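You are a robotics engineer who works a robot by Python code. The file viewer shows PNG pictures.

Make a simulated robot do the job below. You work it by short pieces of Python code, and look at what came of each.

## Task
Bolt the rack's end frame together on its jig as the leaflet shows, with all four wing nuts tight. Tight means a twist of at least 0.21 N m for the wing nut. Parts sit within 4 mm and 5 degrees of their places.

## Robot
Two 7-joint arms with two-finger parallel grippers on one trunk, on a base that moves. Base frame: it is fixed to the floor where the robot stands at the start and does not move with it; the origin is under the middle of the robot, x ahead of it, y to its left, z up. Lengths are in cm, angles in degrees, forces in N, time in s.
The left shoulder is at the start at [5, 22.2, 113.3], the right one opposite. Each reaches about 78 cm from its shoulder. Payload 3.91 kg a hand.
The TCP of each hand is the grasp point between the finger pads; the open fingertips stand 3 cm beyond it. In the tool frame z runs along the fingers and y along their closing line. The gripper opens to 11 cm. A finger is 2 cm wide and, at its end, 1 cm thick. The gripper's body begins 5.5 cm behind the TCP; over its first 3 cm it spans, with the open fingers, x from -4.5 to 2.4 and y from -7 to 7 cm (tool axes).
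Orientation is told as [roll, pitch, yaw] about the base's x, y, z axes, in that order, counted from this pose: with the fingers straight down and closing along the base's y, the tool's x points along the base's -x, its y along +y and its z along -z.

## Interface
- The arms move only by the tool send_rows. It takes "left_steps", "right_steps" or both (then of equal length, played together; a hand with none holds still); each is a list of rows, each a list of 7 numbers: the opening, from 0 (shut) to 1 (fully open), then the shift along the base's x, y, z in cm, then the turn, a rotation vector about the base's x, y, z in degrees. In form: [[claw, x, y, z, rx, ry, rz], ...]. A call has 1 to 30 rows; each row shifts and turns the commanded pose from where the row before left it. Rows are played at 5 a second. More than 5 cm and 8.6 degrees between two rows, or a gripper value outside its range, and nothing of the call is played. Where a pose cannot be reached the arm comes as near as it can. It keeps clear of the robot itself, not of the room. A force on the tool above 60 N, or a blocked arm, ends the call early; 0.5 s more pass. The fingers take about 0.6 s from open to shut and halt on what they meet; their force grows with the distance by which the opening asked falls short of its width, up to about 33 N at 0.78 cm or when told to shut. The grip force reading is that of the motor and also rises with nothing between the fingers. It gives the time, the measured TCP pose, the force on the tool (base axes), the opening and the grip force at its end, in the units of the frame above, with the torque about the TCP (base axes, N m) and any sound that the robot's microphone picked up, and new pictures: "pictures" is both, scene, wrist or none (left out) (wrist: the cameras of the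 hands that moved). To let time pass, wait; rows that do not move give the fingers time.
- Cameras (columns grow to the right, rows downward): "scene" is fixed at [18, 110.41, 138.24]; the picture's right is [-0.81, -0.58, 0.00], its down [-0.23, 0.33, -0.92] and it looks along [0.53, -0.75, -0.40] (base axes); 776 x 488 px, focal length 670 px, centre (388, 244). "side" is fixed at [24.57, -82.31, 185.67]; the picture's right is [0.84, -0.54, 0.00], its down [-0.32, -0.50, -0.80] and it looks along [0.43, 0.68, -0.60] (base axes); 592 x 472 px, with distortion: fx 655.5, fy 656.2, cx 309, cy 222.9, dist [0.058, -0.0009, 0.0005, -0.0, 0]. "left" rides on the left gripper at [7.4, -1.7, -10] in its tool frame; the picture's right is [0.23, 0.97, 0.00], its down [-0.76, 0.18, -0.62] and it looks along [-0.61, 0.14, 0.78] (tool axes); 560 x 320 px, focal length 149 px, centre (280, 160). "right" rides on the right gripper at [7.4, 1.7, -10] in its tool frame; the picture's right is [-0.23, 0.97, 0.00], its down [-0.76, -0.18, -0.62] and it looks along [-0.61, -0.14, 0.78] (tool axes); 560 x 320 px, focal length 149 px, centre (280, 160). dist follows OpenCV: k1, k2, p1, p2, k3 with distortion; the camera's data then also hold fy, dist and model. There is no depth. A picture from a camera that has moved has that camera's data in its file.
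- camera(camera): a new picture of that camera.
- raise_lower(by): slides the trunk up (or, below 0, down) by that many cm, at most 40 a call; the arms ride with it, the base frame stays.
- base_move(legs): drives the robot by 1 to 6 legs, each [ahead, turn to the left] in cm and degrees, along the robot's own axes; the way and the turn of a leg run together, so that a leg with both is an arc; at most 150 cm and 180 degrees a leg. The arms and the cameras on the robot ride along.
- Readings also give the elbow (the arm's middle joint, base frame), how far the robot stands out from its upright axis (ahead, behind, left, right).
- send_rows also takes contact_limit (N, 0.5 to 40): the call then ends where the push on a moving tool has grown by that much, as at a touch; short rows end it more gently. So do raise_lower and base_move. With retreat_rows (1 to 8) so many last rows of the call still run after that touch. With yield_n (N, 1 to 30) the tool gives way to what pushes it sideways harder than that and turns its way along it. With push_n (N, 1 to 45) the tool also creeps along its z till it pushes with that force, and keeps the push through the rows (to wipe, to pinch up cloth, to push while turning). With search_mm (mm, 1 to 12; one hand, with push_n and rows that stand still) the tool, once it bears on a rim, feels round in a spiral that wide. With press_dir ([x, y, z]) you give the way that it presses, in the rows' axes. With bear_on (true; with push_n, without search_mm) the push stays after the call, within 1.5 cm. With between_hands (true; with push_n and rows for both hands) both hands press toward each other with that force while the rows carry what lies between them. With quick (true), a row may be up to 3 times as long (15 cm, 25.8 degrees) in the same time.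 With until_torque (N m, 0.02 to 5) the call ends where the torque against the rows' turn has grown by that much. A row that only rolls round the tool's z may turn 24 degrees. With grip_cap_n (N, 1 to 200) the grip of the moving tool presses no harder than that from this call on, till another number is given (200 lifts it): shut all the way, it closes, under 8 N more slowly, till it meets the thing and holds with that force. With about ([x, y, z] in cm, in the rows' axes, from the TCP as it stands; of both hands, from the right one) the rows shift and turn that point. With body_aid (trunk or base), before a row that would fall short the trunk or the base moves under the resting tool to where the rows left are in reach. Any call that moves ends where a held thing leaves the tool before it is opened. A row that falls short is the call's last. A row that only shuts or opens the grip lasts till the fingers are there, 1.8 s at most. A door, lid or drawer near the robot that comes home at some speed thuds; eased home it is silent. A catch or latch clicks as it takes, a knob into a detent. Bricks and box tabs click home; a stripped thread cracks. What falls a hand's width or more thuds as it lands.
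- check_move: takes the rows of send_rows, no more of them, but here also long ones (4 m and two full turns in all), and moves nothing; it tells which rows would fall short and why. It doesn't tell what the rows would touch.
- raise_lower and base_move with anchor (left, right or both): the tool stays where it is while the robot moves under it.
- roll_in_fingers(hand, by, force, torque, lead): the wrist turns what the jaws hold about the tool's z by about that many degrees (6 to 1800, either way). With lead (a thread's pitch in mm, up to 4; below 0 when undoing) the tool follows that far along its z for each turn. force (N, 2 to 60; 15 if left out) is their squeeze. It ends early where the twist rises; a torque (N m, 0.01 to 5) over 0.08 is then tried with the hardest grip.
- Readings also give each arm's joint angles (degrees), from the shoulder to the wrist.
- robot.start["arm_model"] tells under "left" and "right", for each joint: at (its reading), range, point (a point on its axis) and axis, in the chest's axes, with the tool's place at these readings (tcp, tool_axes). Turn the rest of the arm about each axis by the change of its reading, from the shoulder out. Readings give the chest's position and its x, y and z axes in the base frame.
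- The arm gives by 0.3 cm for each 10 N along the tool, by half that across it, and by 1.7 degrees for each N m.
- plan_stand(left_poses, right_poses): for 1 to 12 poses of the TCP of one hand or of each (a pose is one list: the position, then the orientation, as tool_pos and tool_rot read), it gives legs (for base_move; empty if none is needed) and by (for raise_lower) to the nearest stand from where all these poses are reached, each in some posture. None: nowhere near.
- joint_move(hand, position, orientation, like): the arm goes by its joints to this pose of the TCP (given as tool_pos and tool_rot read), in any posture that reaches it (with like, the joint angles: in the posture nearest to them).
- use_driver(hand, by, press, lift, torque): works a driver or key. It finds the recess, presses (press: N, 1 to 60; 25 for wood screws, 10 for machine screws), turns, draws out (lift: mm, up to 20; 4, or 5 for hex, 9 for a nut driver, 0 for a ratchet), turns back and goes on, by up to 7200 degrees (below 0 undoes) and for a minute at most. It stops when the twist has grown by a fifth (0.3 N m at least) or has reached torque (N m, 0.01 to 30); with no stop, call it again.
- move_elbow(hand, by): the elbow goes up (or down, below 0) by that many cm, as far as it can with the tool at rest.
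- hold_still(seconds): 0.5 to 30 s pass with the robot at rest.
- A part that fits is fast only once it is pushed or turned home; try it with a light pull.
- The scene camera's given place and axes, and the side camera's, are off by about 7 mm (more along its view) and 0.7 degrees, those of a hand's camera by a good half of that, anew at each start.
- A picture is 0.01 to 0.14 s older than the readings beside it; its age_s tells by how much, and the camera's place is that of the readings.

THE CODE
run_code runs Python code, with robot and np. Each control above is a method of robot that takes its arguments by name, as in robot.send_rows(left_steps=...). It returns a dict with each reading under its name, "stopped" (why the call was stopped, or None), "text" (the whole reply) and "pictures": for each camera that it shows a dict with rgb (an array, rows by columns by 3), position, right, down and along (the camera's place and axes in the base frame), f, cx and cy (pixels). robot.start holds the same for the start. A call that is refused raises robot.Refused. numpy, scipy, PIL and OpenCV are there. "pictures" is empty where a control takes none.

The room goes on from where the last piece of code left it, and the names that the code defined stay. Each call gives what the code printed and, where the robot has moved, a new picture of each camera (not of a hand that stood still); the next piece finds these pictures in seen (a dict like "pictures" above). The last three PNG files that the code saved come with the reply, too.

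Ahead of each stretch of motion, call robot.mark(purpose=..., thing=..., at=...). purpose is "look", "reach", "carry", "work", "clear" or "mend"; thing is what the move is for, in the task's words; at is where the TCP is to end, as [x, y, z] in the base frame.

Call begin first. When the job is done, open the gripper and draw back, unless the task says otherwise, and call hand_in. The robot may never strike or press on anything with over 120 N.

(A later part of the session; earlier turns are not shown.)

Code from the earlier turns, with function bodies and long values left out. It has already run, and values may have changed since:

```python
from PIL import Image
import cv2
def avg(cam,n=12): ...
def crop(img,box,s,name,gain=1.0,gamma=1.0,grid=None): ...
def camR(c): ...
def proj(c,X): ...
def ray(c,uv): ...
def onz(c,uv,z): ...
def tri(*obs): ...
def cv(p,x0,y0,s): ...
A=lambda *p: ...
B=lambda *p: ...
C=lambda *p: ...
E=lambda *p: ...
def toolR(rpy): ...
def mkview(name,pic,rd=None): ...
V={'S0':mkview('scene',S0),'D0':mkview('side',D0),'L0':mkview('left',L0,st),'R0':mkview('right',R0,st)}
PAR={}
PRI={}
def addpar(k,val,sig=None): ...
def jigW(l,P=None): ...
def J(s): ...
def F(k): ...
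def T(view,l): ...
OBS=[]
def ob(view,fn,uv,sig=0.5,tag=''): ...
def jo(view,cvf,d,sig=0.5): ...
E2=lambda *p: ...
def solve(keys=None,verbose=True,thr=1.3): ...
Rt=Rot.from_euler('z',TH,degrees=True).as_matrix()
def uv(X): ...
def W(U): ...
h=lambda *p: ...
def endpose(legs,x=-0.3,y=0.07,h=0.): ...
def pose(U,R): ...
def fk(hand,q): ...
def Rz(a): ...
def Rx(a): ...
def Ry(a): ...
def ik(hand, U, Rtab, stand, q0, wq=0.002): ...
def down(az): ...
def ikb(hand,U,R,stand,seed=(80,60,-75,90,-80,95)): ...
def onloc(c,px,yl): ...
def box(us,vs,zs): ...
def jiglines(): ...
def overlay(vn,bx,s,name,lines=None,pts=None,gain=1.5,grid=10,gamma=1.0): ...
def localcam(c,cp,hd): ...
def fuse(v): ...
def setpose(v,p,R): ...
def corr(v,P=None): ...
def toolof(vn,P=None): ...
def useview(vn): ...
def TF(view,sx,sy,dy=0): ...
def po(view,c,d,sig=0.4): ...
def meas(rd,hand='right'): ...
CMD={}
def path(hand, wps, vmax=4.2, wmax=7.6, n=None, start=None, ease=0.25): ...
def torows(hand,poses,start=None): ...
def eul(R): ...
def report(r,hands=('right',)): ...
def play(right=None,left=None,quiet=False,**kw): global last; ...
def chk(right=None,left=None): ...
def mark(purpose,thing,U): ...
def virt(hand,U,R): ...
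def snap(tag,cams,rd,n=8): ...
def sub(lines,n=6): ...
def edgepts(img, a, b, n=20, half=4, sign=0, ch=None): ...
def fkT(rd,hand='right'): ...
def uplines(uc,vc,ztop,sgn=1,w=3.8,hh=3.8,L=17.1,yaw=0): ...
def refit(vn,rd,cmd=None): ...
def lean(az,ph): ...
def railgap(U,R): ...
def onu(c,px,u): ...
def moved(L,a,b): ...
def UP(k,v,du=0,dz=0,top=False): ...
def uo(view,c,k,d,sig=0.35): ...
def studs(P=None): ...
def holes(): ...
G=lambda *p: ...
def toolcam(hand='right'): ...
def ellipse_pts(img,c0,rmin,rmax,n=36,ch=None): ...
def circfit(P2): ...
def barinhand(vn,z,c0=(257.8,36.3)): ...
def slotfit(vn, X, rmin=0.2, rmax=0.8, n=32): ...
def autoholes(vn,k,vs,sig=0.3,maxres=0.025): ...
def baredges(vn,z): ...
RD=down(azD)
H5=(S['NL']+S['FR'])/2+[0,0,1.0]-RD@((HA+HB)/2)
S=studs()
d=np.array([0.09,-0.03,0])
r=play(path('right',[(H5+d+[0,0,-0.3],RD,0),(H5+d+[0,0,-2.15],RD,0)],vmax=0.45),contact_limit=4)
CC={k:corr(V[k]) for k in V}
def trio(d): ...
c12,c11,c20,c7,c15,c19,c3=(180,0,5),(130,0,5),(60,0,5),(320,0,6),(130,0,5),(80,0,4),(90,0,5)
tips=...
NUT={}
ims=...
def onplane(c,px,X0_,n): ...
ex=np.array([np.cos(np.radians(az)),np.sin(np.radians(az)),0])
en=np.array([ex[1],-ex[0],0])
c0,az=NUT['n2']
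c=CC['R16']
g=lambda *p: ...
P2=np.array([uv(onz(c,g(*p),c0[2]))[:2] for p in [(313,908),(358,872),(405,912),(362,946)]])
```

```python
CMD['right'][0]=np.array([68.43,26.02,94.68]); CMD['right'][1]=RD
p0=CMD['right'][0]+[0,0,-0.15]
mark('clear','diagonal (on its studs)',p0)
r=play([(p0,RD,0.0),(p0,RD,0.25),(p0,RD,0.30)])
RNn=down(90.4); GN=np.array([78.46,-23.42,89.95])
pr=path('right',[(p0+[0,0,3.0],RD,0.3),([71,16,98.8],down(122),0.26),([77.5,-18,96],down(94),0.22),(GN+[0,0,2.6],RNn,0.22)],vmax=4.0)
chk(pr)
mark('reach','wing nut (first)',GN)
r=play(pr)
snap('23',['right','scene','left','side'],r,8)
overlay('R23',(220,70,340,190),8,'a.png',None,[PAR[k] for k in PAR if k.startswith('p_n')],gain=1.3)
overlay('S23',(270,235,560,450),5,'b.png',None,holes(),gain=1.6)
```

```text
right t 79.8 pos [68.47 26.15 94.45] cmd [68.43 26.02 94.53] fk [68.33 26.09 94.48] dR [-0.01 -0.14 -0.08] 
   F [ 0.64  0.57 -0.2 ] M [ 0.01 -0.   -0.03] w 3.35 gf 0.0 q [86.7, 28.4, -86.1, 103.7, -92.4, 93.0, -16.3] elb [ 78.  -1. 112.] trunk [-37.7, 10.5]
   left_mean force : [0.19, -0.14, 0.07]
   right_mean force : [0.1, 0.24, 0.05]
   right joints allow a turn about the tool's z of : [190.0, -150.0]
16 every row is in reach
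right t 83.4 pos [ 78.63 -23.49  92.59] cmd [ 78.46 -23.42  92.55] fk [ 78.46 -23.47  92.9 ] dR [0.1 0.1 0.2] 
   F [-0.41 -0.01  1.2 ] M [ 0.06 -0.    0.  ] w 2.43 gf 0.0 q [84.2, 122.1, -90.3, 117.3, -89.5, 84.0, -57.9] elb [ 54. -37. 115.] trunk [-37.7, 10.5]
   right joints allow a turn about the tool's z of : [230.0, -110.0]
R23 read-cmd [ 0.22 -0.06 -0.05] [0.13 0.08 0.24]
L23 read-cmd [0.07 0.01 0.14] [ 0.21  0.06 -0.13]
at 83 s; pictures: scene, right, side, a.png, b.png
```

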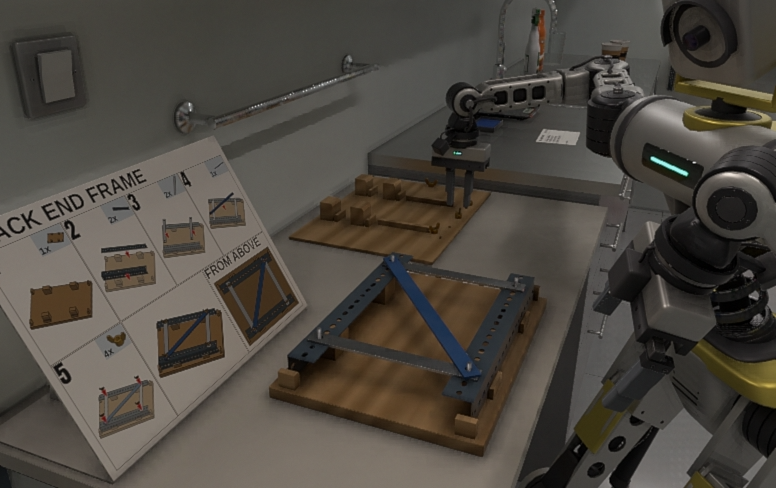

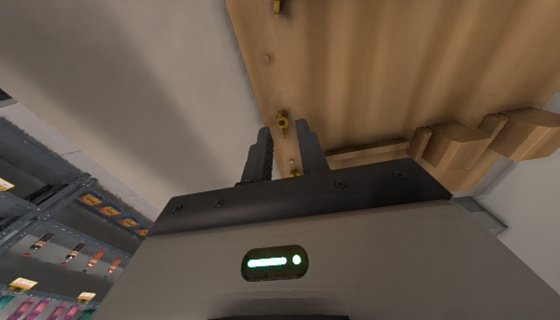

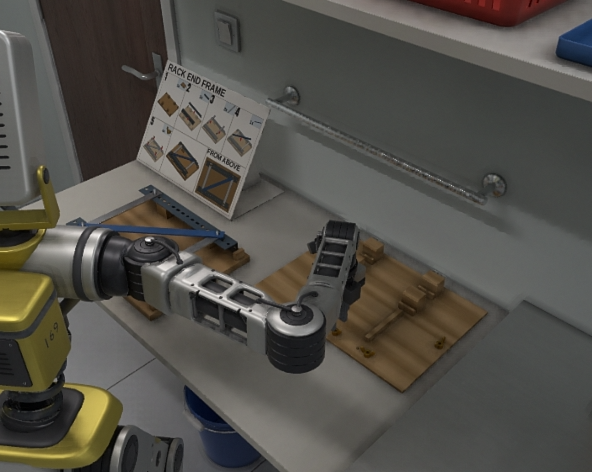

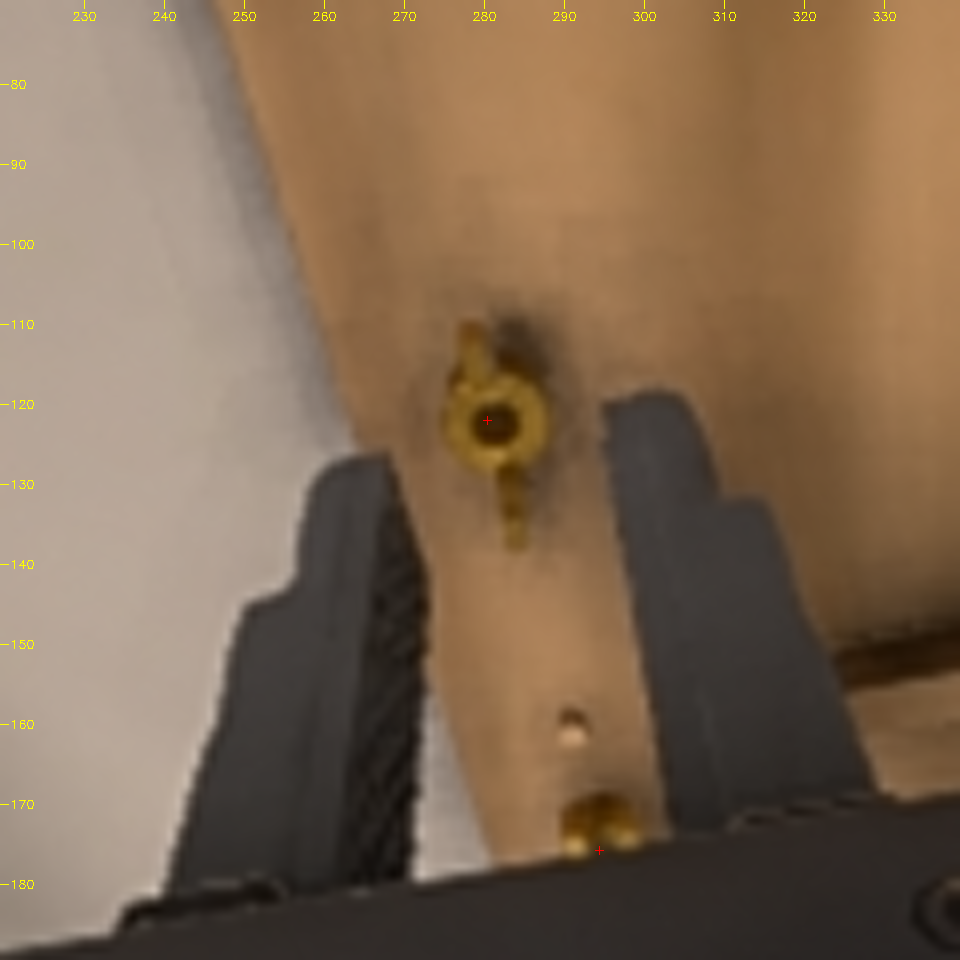

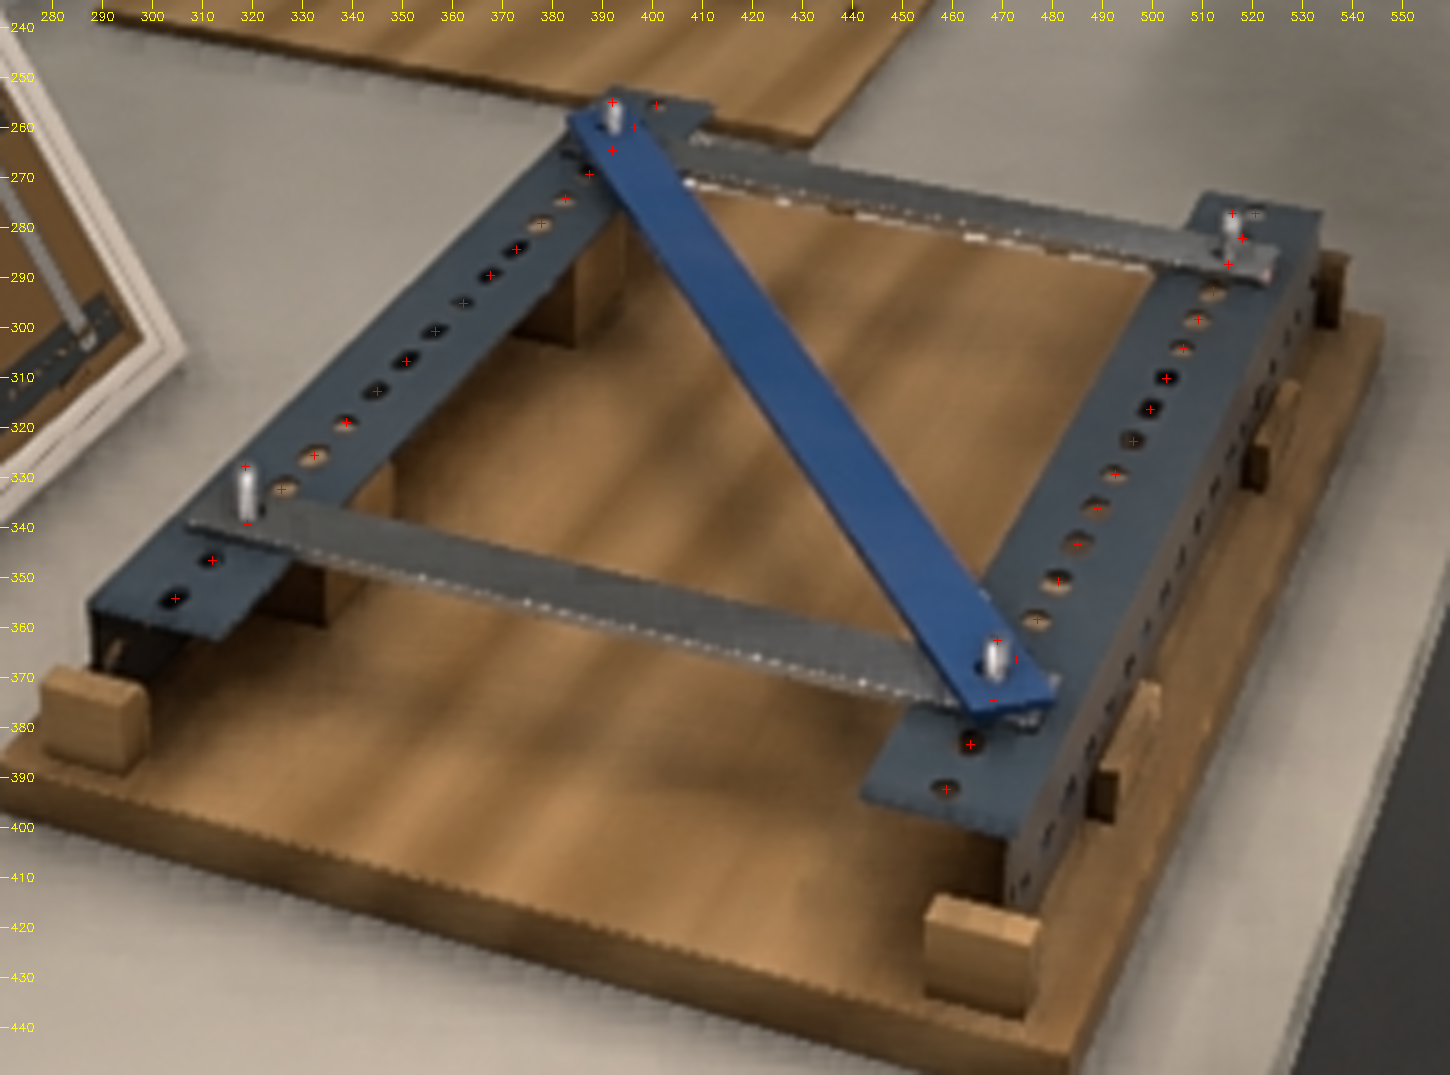

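```python
def nuthole(vn,z,c0=None,guess=(0,0.04)):
    tc=toolcam(); img=V[vn]['rgb']
    if c0 is None:
        q=proj(tc,[guess[0],guess[1],z])[0]; g=cv2.GaussianBlur(img.mean(2).astype(np.float32),(0,0),1.5); x0,y0=int(round(q[0])),int(round(q[1])); sub_=g[y0-4:y0+5,x0-3:x0+4]; iy,ix=np.unravel_index(np.argmin(sub_),sub_.shape); c0=(x0-3+ix,y0-4+iy)
    for it in range(2):
        e=ellipse_pts(img,c0,1.2,5.2,ch=(1,1,0)); x,res=circfit(np.array([onz(tc,p,z)[:2] for p in e])); c0=proj(tc,[x[0],x[1],z])[0]
    print(vn,'nut hole in tool',[round(float(t),3) for t in x],round(float(res),3),c0); return x
x=nuthole('R23',4.97)
R=CMD['right'][1]; d=R@np.array([x[0],x[1]-0.04,0]); print(d)
GN=np.r_[CMD['right'][0][:2]+d[:2],89.92]
r=play(path('right',[(GN+[0,0,1.8],RNn,0.22),(GN,RNn,0.22)],vmax=1.0))
r=play([(GN,RNn,0.08),(GN,RNn,0.0),(GN,RNn,0.0)])
snap('24',['right'],r,8)
x=nuthole('R24',2.3)
crop(V['R24']['rgb'],(245,95,325,175),12,'a.png',1.6,grid=10)
```

```text
R23 nut hole in tool [0.028, -0.126, 0.325] 0.006 [281.48 122.64]
[-0.17  0.03  0.  ]
right t 84.5 pos [ 78.24 -23.29  89.79] cmd [ 78.29 -23.39  89.92] fk [ 78.2  -23.33  90.26] dR [0.1 0.1 0.2] 
   F [-0.9  -1.23  0.3 ] M [-0.   -0.01 -0.02] w 2.43 gf 0.0 q [83.0, 121.6, -95.0, 117.5, -91.7, 78.6, -57.1] elb [ 54. -37. 115.] trunk [-37.7, 10.5]
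   right joints allow a turn about the tool's z of : [230.0, -110.0]
right t 85.5 pos [ 78.24 -23.29  89.8 ] cmd [ 78.29 -23.39  89.92] fk [ 78.14 -23.36  90.25] dR [ 0.1 -0.1 -0.1] 
   F [ 1.56 -0.35 -0.5 ] M [-0.01 -0.03  0.  ] w 1.4 gf 31.5 q [82.9, 121.8, -95.0, 117.7, -91.8, 78.4, -56.8] elb [ 53. -37. 114.] trunk [-37.7, 10.5]
   left_mean force : [0.08, -0.16, 0.3]
   right_mean force : [0.76, 0.56, 0.14]
   right joints allow a turn about the tool's z of : [230.0, -110.0]
R24 read-cmd [-0.04  0.07 -0.1 ] [ 0.08 -0.12 -0.09]
R24 nut hole in tool [-0.124, 0.02, 0.316] 0.009 [283.64 135.86]
at 86 s; pictures: scene, right, side, a.png
```

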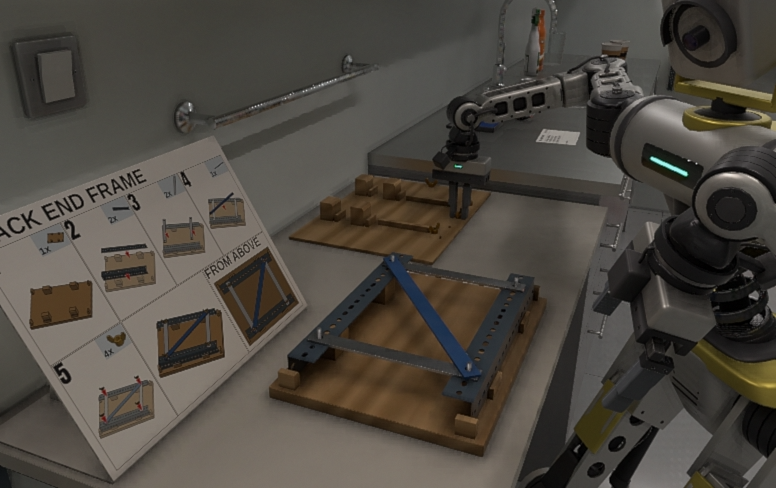

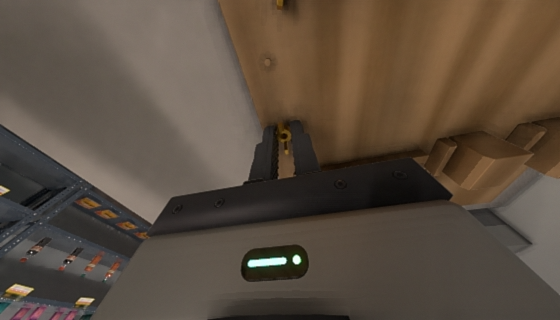

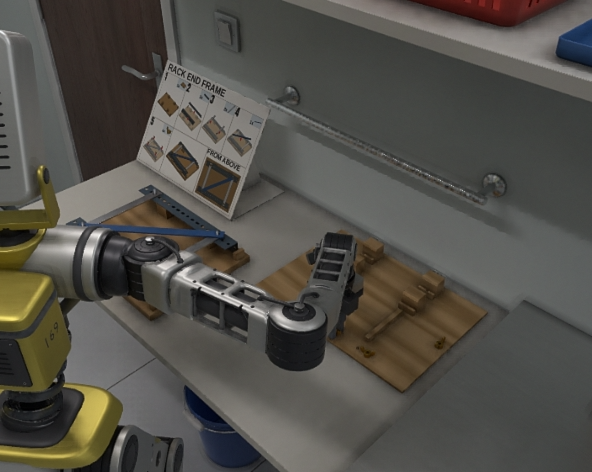

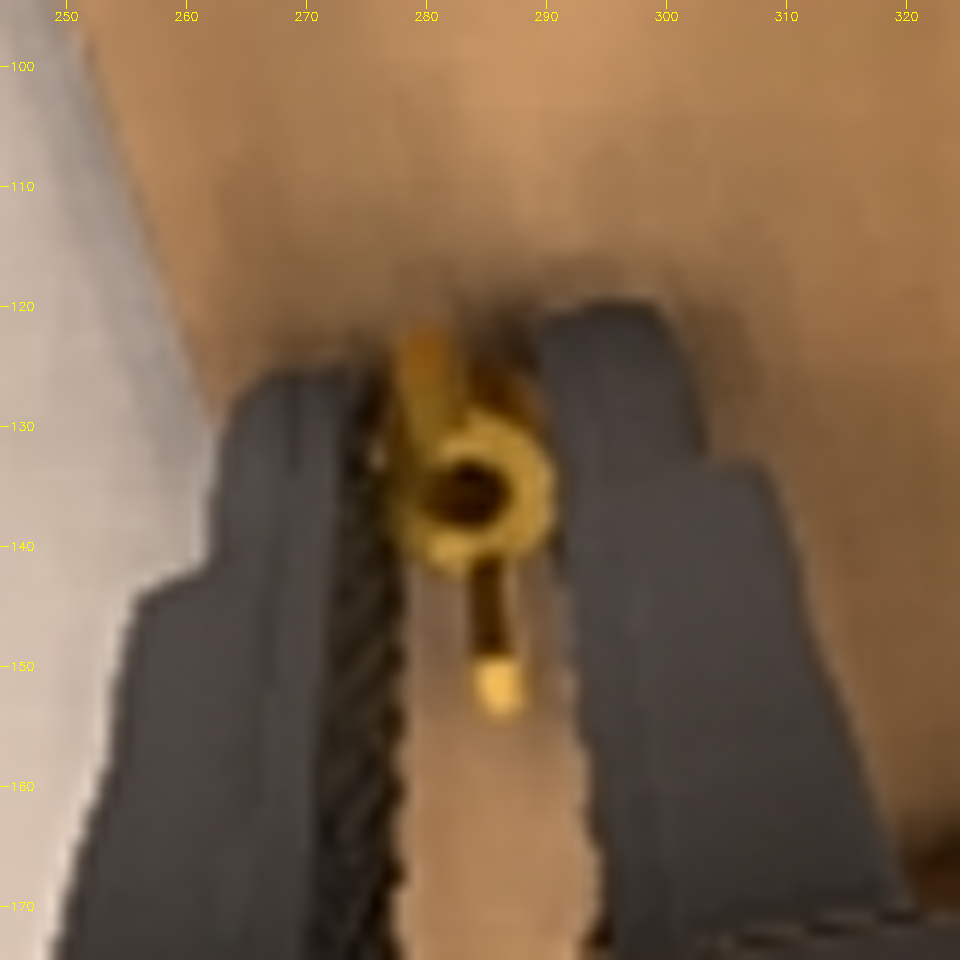

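```python
NH=np.array([-0.12,0.02,2.3]); AZ0=240.
RS=down(AZ0)
HN=np.r_[S['FL'][:2],97.45]-RS@np.r_[NH[:2],0]
pr=path('right',[(GN+[0,0,2.8],RNn,0),([78.5,-14,97.5],down(108),0),([78.5,10,99.3],down(168),0),([78.5,33,99],down(228),0),(HN,RS,0)],vmax=4.0,wmax=8.2)
chk(pr)
mark('carry','wing nut (first, to the far left stud)',HN-[0,0,0.8])
r=play(pr)
snap('25',['right','scene','left'],r,10)
x=nuthole('R25',2.3)
overlay('R25',(160,0,400,190),6,'a.png',None,holes(),gain=1.3)
p,R=V['R25']['m']
overlay('S25',(285,285,355,365),12,'b.png',None,[W(p+R@np.r_[x[:2],3.2]),W(p+R@np.r_[x[:2],2.3]),W(S['FL'])],gain=1.8)
```

```text
22 every row is in reach
right t 90.4 pos [78.15 38.54 97.51] cmd [78.34 38.41 97.45] fk [78.07 38.56 97.15] dR [ 0.19  0.12 -0.2 ] 
   F [ 0.38 -0.6   0.3 ] M [-0.   -0.01  0.01] w 1.4 gf 31.4 q [89.9, 3.6, -82.9, 48.2, -94.7, 95.0, -158.0] elb [ 72.  11. 114.] trunk [-37.7, 10.5]
   right joints allow a turn about the tool's z of : [330.0, -10.0]
R25 read-cmd [-0.15  0.15 -0.06] [ 0.22  0.12 -0.16]
L25 read-cmd [ 0.07 -0.01  0.13] [ 0.16  0.06 -0.21]
R25 nut hole in tool [-0.075, 0.035, 0.362] 0.011 [283.68 135.39]
at 90 s; pictures: scene, right, side, a.png, b.png
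```

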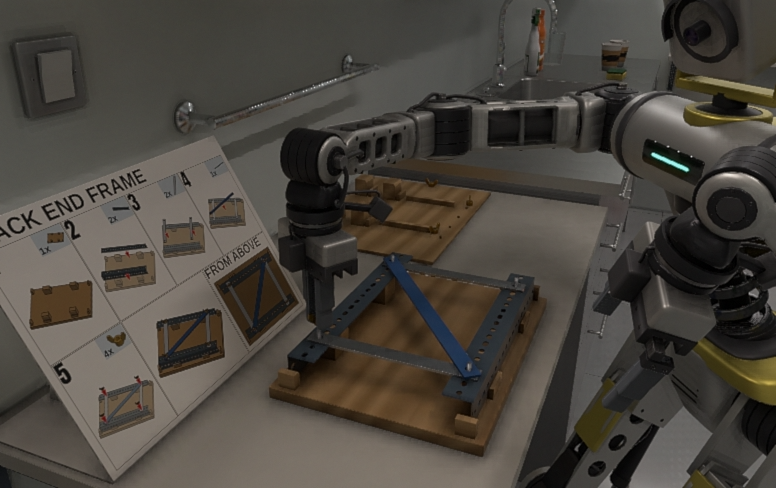

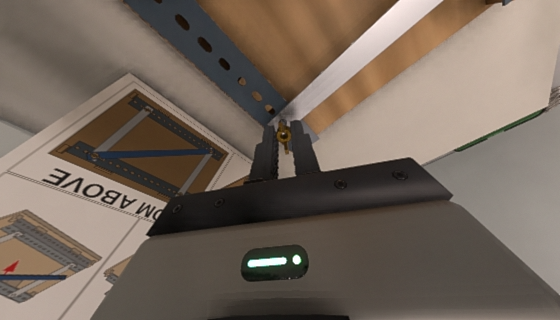

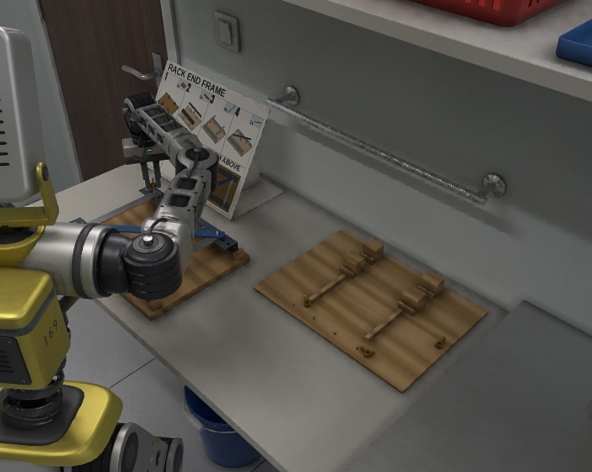

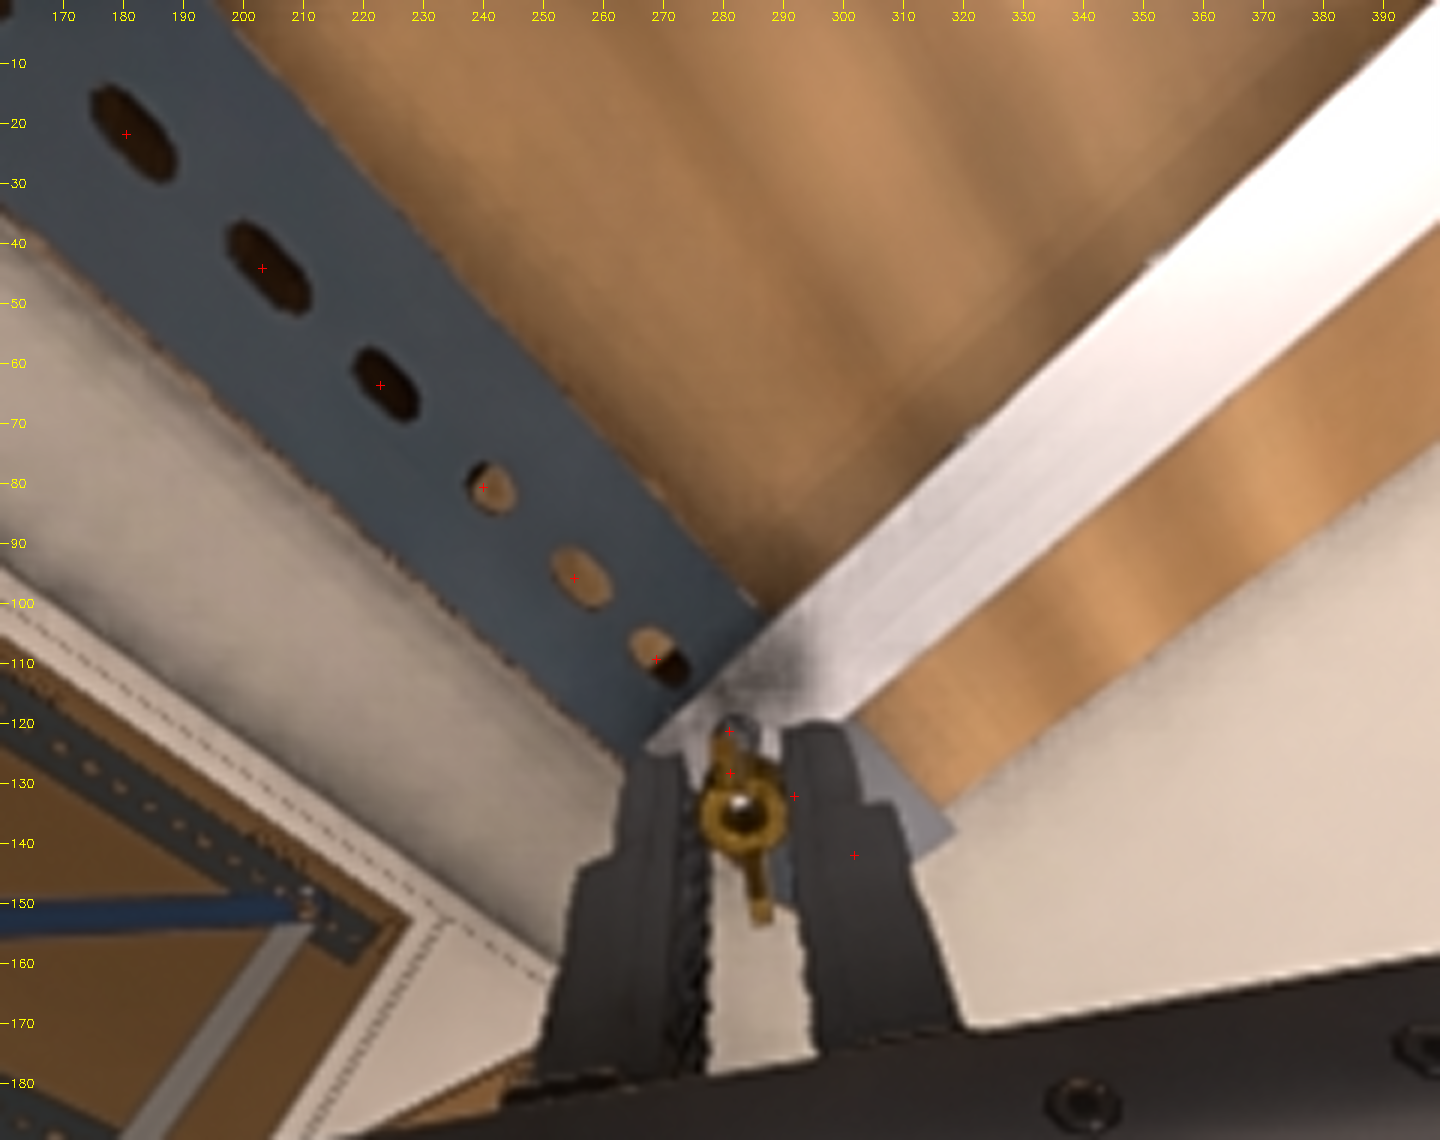

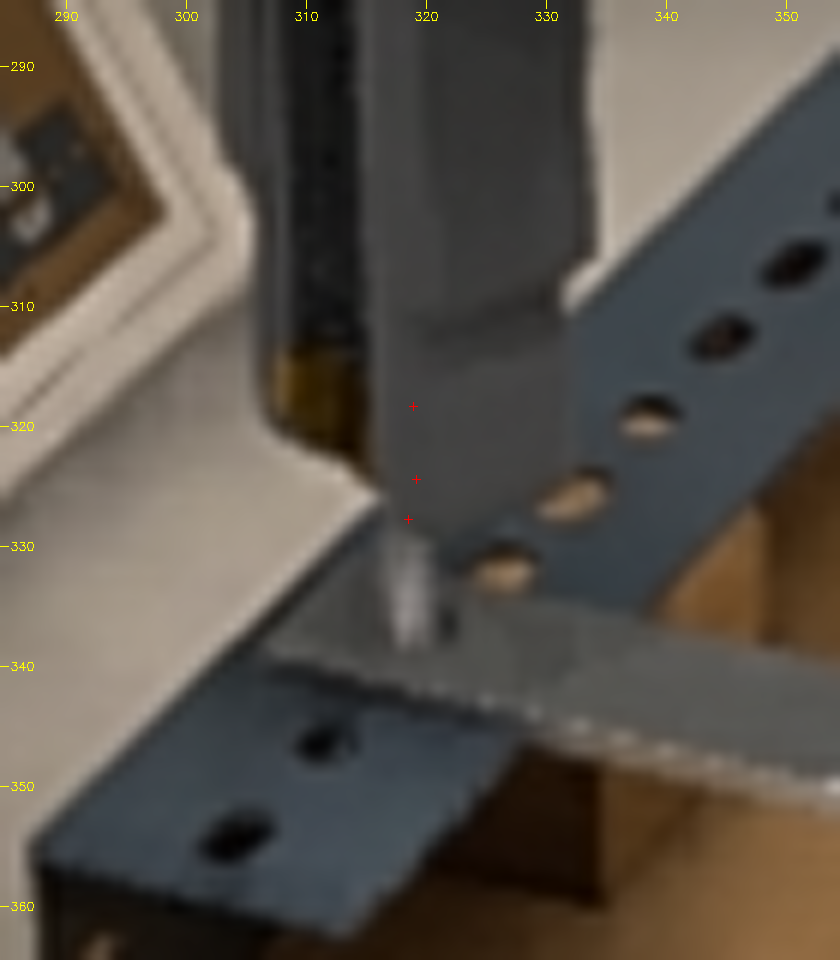

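```python
def locate(vn,spec):
    useview(vn); n0=len(OBS)
    for k,vs in spec: autoholes(vn,k,vs)
    keep=list(OBS); OBS[:]=keep[n0:]
    try: solve(['s_'+vn])
    finally: OBS[:]=keep
    p,R=toolof(vn); return uv(p),Rt.T@R
p,R=locate('R25',[('uF',[.95,2.85,4.75,6.65,8.55,10.45])])
NH=np.array([-0.11,0.025,2.3])
nb=p+R@np.r_[NH[:2],3.2]; print(p,nb,S['FL'],nb-S['FL'],eul(R),PAR['s_R25'])
```

```text
R25 uF 0.95 [-0.07  0.08] 0.32 0.21 0.007 True
R25 uF 2.85 [-0.07  0.08] 0.33 0.27 0.006 True
R25 uF 4.75 [-0.07  0.08] 0.32 0.2 0.005 True
R25 uF 6.65 [-0.11  0.09] 0.31 0.07 0.013 True
R25 uF 8.55 [-0.11  0.08] 0.32 0.21 0.008 True
R25 uF 10.45 [-0.08  0.06] 0.33 0.27 0.013 True
rms 0.14627300025954232
[78.26 38.48 97.41] [78.29 38.6  94.21] [78.38 38.53 93.58] [-0.09  0.08  0.63] [ 0.21 -0.13 59.84] [ 0.09 -0.06  0.02  0.   -0.   -0.01]
at 90 s; pictures: none, as the robot has not moved
```

```python
C0=CMD['right'][0]+[0.08,-0.07,0]
ps=[(C0+[0,0,-0.3],RS,0)]+[(C0+[0,0,-z],RS,0) for z in np.arange(0.5,1.25,0.1)]
r=play(ps,contact_limit=3)
snap('26',['right','scene'],r,8)
p,R=locate('R26',[('uF',[.95,2.85,4.75,6.65,8.55,10.45])]); x=nuthole('R26',2.3)
nb=p+R@np.r_[NH[:2],3.2]; print(p,nb,nb-S['FL'])
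crop(V['R26']['rgb'],(245,95,325,175),10,'a.png',1.6,grid=10)
```

```text
right t 92.4 pos [78.43 38.41 96.69] cmd [78.43 38.41 96.69] fk [78.36 38.4  96.68] dR [0. 0. 0.] 
   F [0.36 0.23 1.1 ] M [ 0.    0.   -0.01] w 1.4 gf 31.3 q [89.3, 3.9, -83.2, 48.1, -94.9, 94.4, -158.2] elb [ 72.  10. 114.] trunk [-37.9, 10.3]
STOPPED stopped in row 8 (right hand): the force on the tool changed by as much as was asked; the commanded pose now lies on the row's line, as far along as the tool got
   right joints allow a turn about the tool's z of : [330.0, -10.0]
   stopped in row 8 (right hand) : the force on the tool changed by as much as was asked; the commanded pose now lies on the row's line, as far along as the tool got
R26 read-cmd [-0.04 -0.06 -0.03] [-0.03  0.02 -0.  ]
R26 uF 0.95 [-0.16  0.05] 0.33 0.19 0.008 True
R26 uF 2.85 [-0.16  0.04] 0.33 0.28 0.006 True
R26 uF 4.75 [-0.16  0.04] 0.32 0.2 0.005 True
R26 uF 6.65 [-0.17  0.04] 0.32 0.05 0.009 True
R26 uF 8.55 [-0.18  0.01] 0.33 0.2 0.011 True
R26 uF 10.45 [-0.17 -0.01] 0.33 0.26 0.012 True
rms 0.10452939101016363
R26 nut hole in tool [-0.064, 0.036, 0.367] 0.012 [283.67 135.3 ]
[78.53 38.33 96.73] [78.56 38.44 93.53] [ 0.17 -0.08 -0.05]
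at 92 s; pictures: scene, right, side, a.png
```

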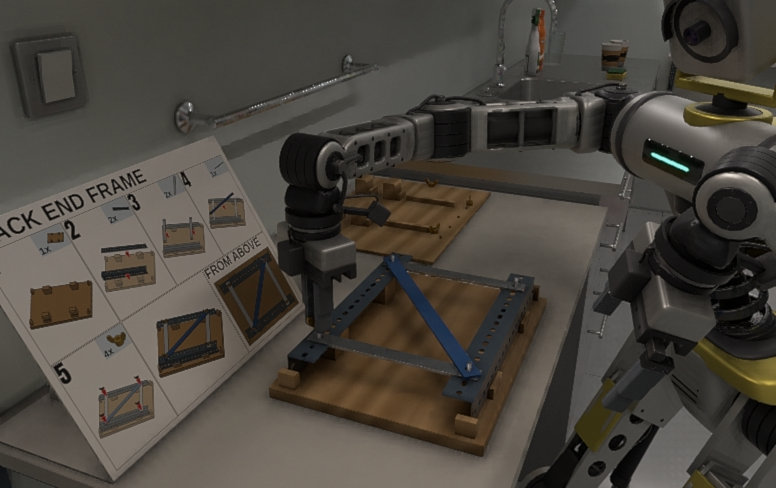

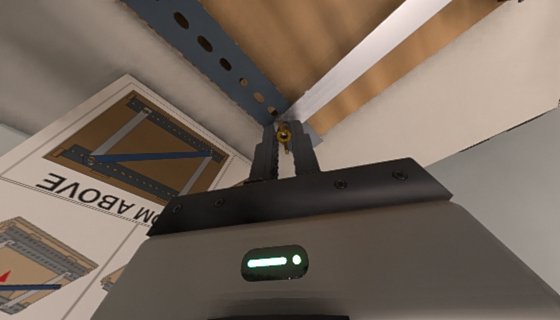

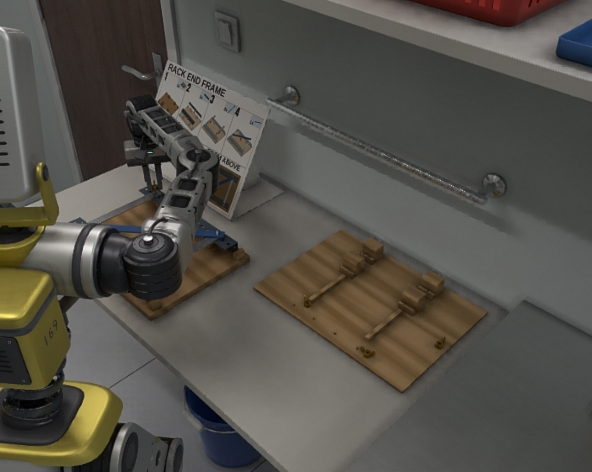

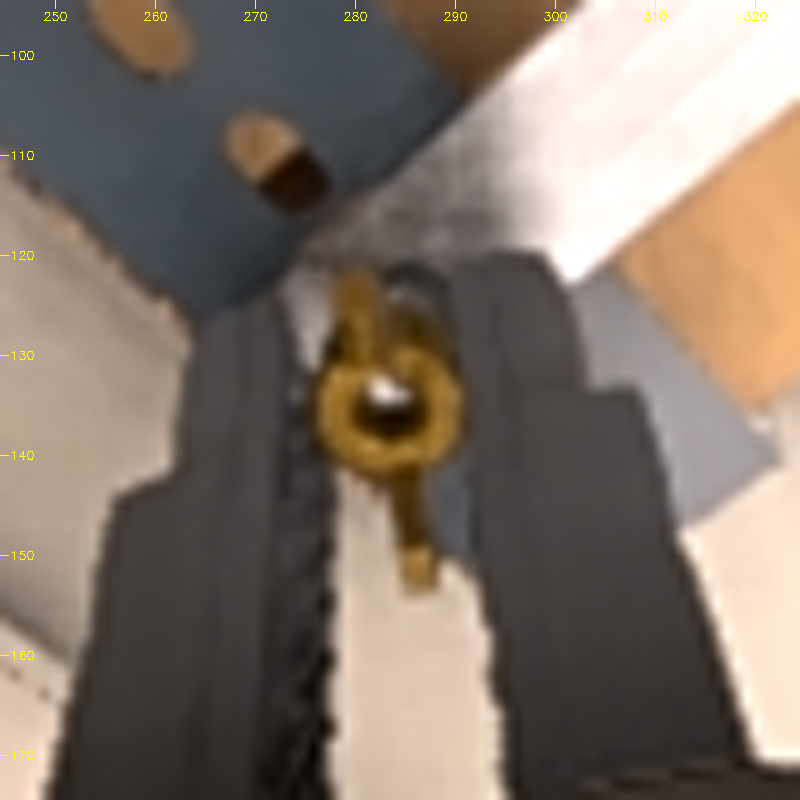

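```python
def locate(vn,spec,verbose=False):
    import io,contextlib
    useview(vn); n0=len(OBS); buf=io.StringIO()
    with contextlib.redirect_stdout(buf):
        for k,vs in spec: autoholes(vn,k,vs)
        keep=list(OBS); OBS[:]=keep[n0:]; n=len(OBS)
        pri=PRI['s_'+vn]; PRI['s_'+vn]=(pri[0],np.array([.15,.15,.08,.08,.08,.08]))
        try: solve(['s_'+vn])
        finally: OBS[:]=keep
    if verbose: print(buf.getvalue())
    print(vn,'slots used',n,[l for l in buf.getvalue().split('\n') if l.startswith('rms')])
    p,R=toolof(vn); return uv(p),Rt.T@R
SPEC={'FL':[('uF',[.95,2.85,4.75,6.65,8.55,10.45,14.25,16.15])]}
SPF=[('uF',[.95,2.85,4.75,6.65,8.55,10.45])]
C1=CMD['right'][0]+[-0.17,0.08,0.08]; RS=CMD['right'][1]
r=play([(C1,RS,0),(C1,RS,0)])
snap('27',['right'],r,6)
p,R=locate('R27',SPF)
nb=p+R@np.r_[NH[:2],3.2]; print(p,nb,nb-S['FL'],eul(R))
```

```text
right t 93.1 pos [78.22 38.5  96.8 ] cmd [78.26 38.49 96.77] fk [78.13 38.48 96.79] dR [0. 0. 0.] 
   F [-0.01  0.41  0.4 ] M [-0.01 -0.02  0.04] w 1.4 gf 31.6 q [89.4, 3.8, -83.2, 48.4, -94.8, 94.5, -157.9] elb [ 72.  10. 114.] trunk [-37.9, 10.3]
   right joints allow a turn about the tool's z of : [330.0, -10.0]
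R27 read-cmd [-0.07 -0.01 -0.01] [-0.04  0.01  0.01]
R27 slots used 6 ['rms 0.15879360976879944']
[78.34 38.4  96.81] [78.37 38.51 93.61] [-0.01 -0.01  0.03] [ 0.19 -0.07 59.69]
at 93 s; pictures: scene, side
```

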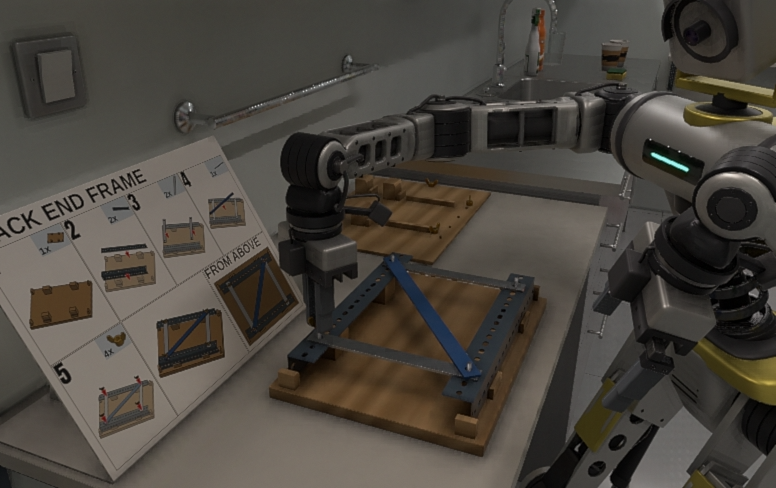

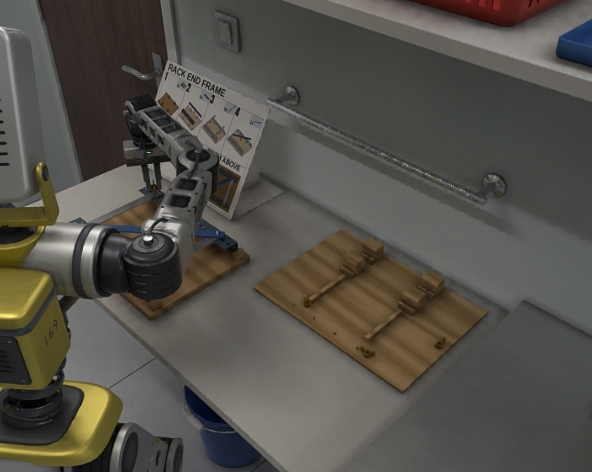

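```python
mark('work','wing nut (first): start it on the stud',C1)
r=play([(C1+[0,0,-0.15],RS,0),(C1+[0,0,-0.28],RS,0),(C1+[0,0,-0.28],RS,0),(C1+[0,0,-0.28],RS,0)])
snap('28',['right'],r,6)
p,R=locate('R28',SPF)
nb=p+R@np.r_[NH[:2],3.2]; print(p,nb,nb-S['FL'],eul(R))
```

```text
right t 94.2 pos [78.11 38.55 96.59] cmd [78.26 38.49 96.49] fk [78.1  38.48 96.49] dR [ 0.04 -0.14 -0.  ] 
   F [1.69 1.56 1.5 ] M [ 0.01 -0.   -0.04] w 1.4 gf 31.7 q [89.1, 3.9, -83.3, 48.7, -95.0, 94.2, -157.7] elb [ 72.  10. 114.] trunk [-37.9, 10.3]
   left_mean force : [-0.13, -0.13, -0.07]
   right_mean force : [0.7, 1.12, 0.78]
   right joints allow a turn about the tool's z of : [330.0, -10.0]
R28 read-cmd [-0.07  0.04  0.06] [ 0.04 -0.12  0.01]
R28 slots used 6 ['rms 0.13248564934077256']
[78.35 38.42 96.55] [78.38 38.54 93.35] [-0.    0.01 -0.23] [ 0.12 -0.21 59.68]
at 94 s; pictures: scene, side
```

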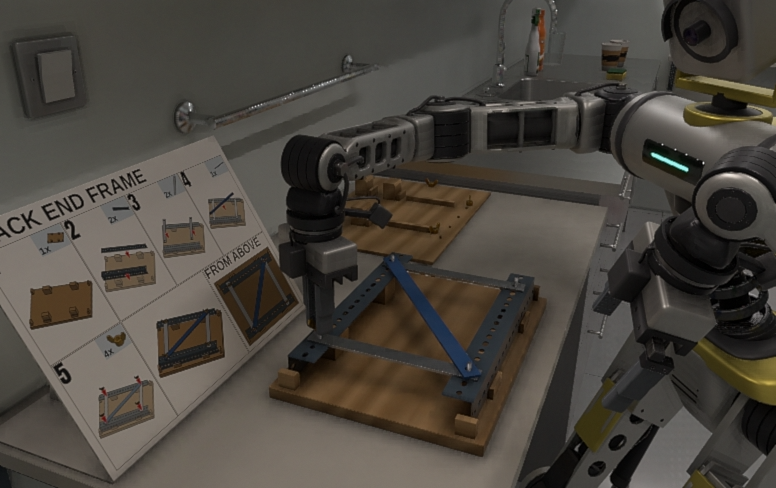

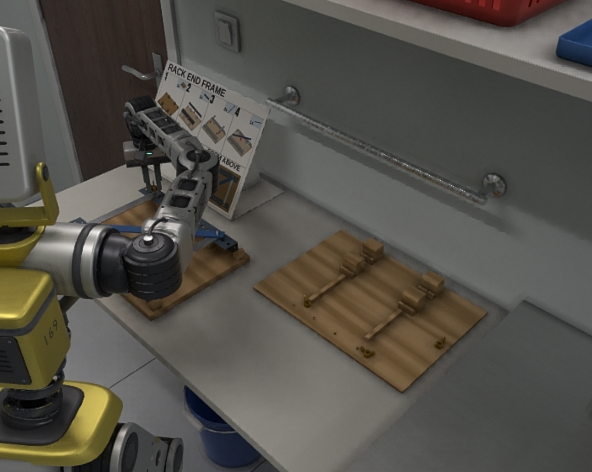

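```python
def turnposes(deg,n,claw,off=(0,0),lead=0.0,start=None,dxy=(0,0)):
    # deg>0 is clockwise from above, about the point off (tool x,y); lead in cm per turn
    p,R,_=CMD['right'] if start is None else start; o=np.r_[off,0]; c=p+R@o; out=[]
    for i in range(1,n+1):
        a=deg*i/n; Q=Rz(-a)@R; q=c-Q@o+[dxy[0]*i/n,dxy[1]*i/n,-lead*a/360]; out.append((q,Q,claw))
    return out
ps=turnposes(320,18,0,NH[:2],0.0)
try:
    r=play(ps,push_n=4,until_torque=0.15)
except robot.Refused as e: print('refused',e)
print(r['text'][-600:])
snap('29',['right','scene'],r,6)
crop(V['R29']['rgb'],(245,95,325,175),10,'a.png',1.6,grid=10)
crop(V['S29']['rgb'],(285,285,355,365),10,'b.png',1.8)
```

```text
right t 98.3 pos [78.15 38.62 95.68] cmd [78.34 38.49 96.49] fk [78.1  38.54 95.62] dR [-0.05 -0.31  0.2 ] 
   F [-0.15  1.16  4.2 ] M [-0.01 -0.04  0.03] w 1.39 gf 31.3 q [85.8, 3.4, -77.8, 48.6, -101.1, 95.9, 161.8] elb [ 72.  11. 112.] trunk [-37.9, 10.3]
   right joints allow a turn about the tool's z of : [10.0, -330.0]
ight_tool_pos: [67.65, 54.97, 95.68]
right_tool_rot: [-0.1, 0.0, 112.7]
right_wrist_force: [-0.4, 1.1, 4.2]
right_moment: [0.0, -0.04, 0.03]
right_grip_width: 1.39
right_grip_force: 31.3
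right_joint angles: [85.8, 3.4, -77.8, 48.6, -101.1, 95.9, 161.8]
right_elbow: [67.76, 26.4, 112.12]
right joints allow a turn about the tool's z of: [10.0, -330.0]
trunk travel left (down, up): [-37.9, 10.3]
robot x, y, heading: [28.87, 13.24, 50.3]
stands out: [62.8, 29.3, 58.0, 29.3]
chest position: [28.79, 13.45, 113.6]
chest axes: [[0.6387, 0.7695, 0.0002], [-0.7695, 0.6387, -0.0002], [-0.0003, 0.0, 1.0]]
R29 read-cmd [-0.15  0.04 -0.9 ] [ 0.01 -0.32  0.17]
at 98 s; pictures: scene, right, side, a.png, b.png
```

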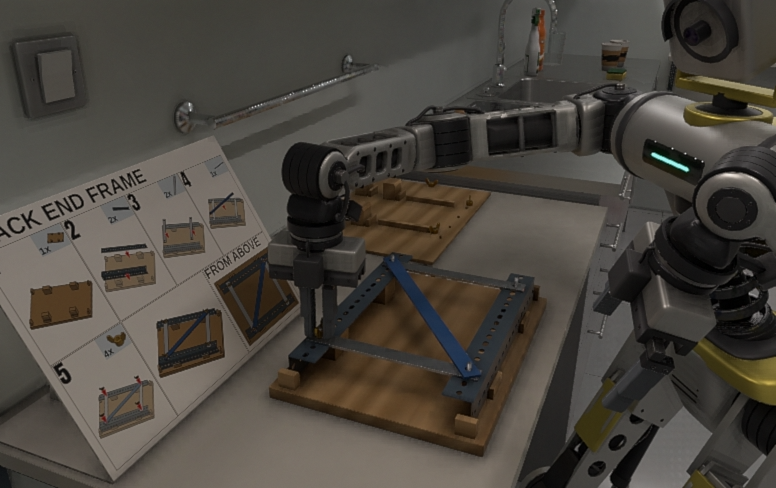

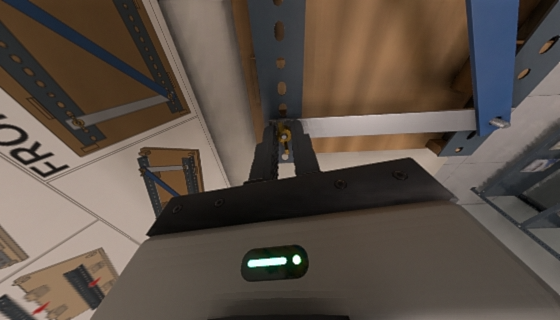

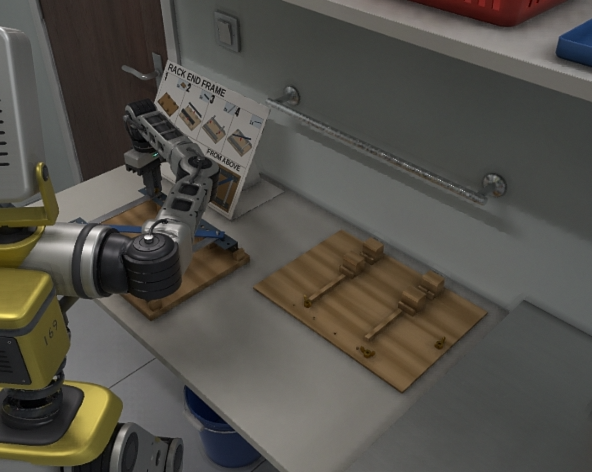

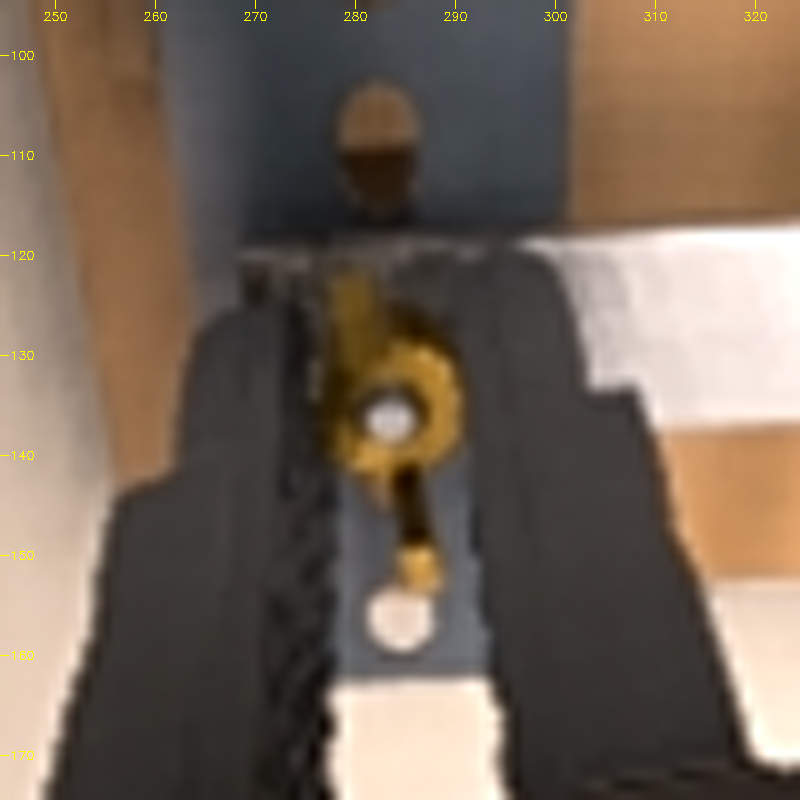

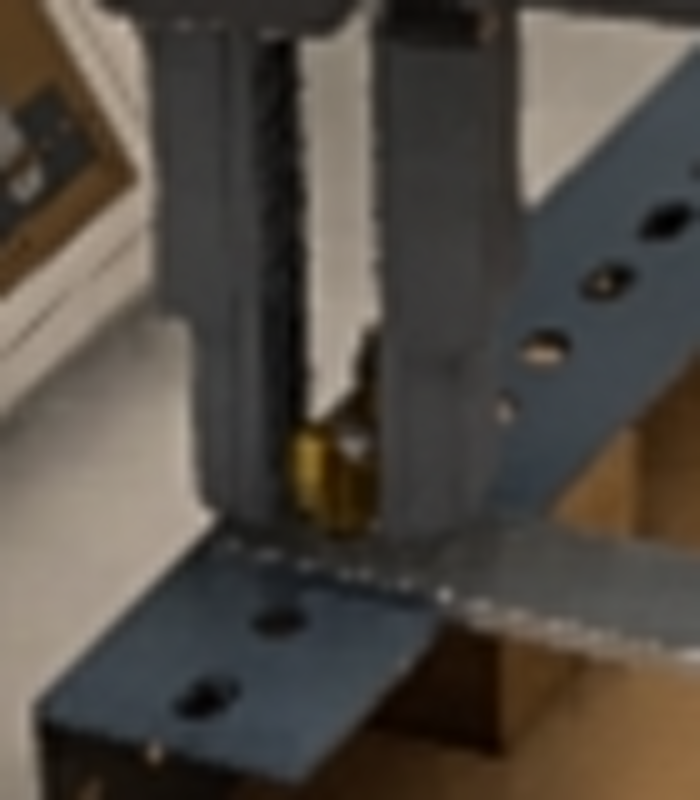

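```python
CMD['right'][0][2]=95.55
def backstroke(deg,off,dz=0.0,claw=0.39,n=8):
    p,R,_=CMD['right']; p=p+[0,0,dz]
    ps=[(p,R,0.3),(p,R,claw)]
    ps+=turnposes(-deg,n,claw,off,start=[p,R,claw]); q,Q,_=ps[-1]
    ps+=[(q,Q,0.0),(q,Q,0.0)]
    return ps
mark('work','wing nut (first): screw it down',CMD['right'][0])
r=play(backstroke(180,NH[:2],0.1))
snap('30',['right'],r,4)
crop(V['R30']['rgb'],(245,95,325,175),8,'a.png',1.6,grid=10)
r=play(turnposes(180,9,0,NH[:2],0.1),until_torque=0.12)
snap('31',['right','scene'],r,4)
crop(V['R31']['rgb'],(245,95,325,175),8,'b.png',1.6,grid=10)
p,R=locate('R29',SPF); print(p); p,R=locate('R31',SPF); print(p)
```

```text
right t 101.5 pos [78.21 38.59 95.61] cmd [78.25 38.7  95.65] fk [78.09 38.55 95.56] dR [0.18 0.13 0.3 ] 
   F [-0.31 -0.03 -0.2 ] M [-0.   -0.01  0.02] w 1.39 gf 32.8 q [88.3, 3.6, -83.8, 48.3, -95.4, 93.4, -18.1] elb [ 72.  11. 113.] trunk [-37.9, 10.3]
   left_mean force : [-0.47, 0.1, 0.88]
   right_mean force : [-0.08, 0.34, -0.04]
   right joints allow a turn about the tool's z of : [190.0, -150.0]
R30 read-cmd [ 0.01 -0.08 -0.09] [0.17 0.12 0.27]
right t 103.8 pos [78.25 38.52 95.53] cmd [78.34 38.49 95.6 ] fk [78.15 38.45 95.78] dR [ 0.03 -0.2   0.2 ] 
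   F [0.15 2.94 0.5 ] M [0.03 0.03 0.04] w 1.39 gf 32.9 q [86.4, 3.6, -78.8, 48.6, -99.9, 95.7, 161.8] elb [ 72.  10. 112.] trunk [-37.9, 10.3]
   right joints allow a turn about the tool's z of : [10.0, -330.0]
R31 read-cmd [-0.   -0.09 -0.11] [ 0.02 -0.23  0.24]
R29 slots used 4 ['rms 0.2617299404766165']
[78.42 38.51 95.74]
R31 slots used 4 ['rms 0.177361854899404']
[78.41 38.53 95.59]
at 104 s; pictures: scene, side, a.png, b.png
```

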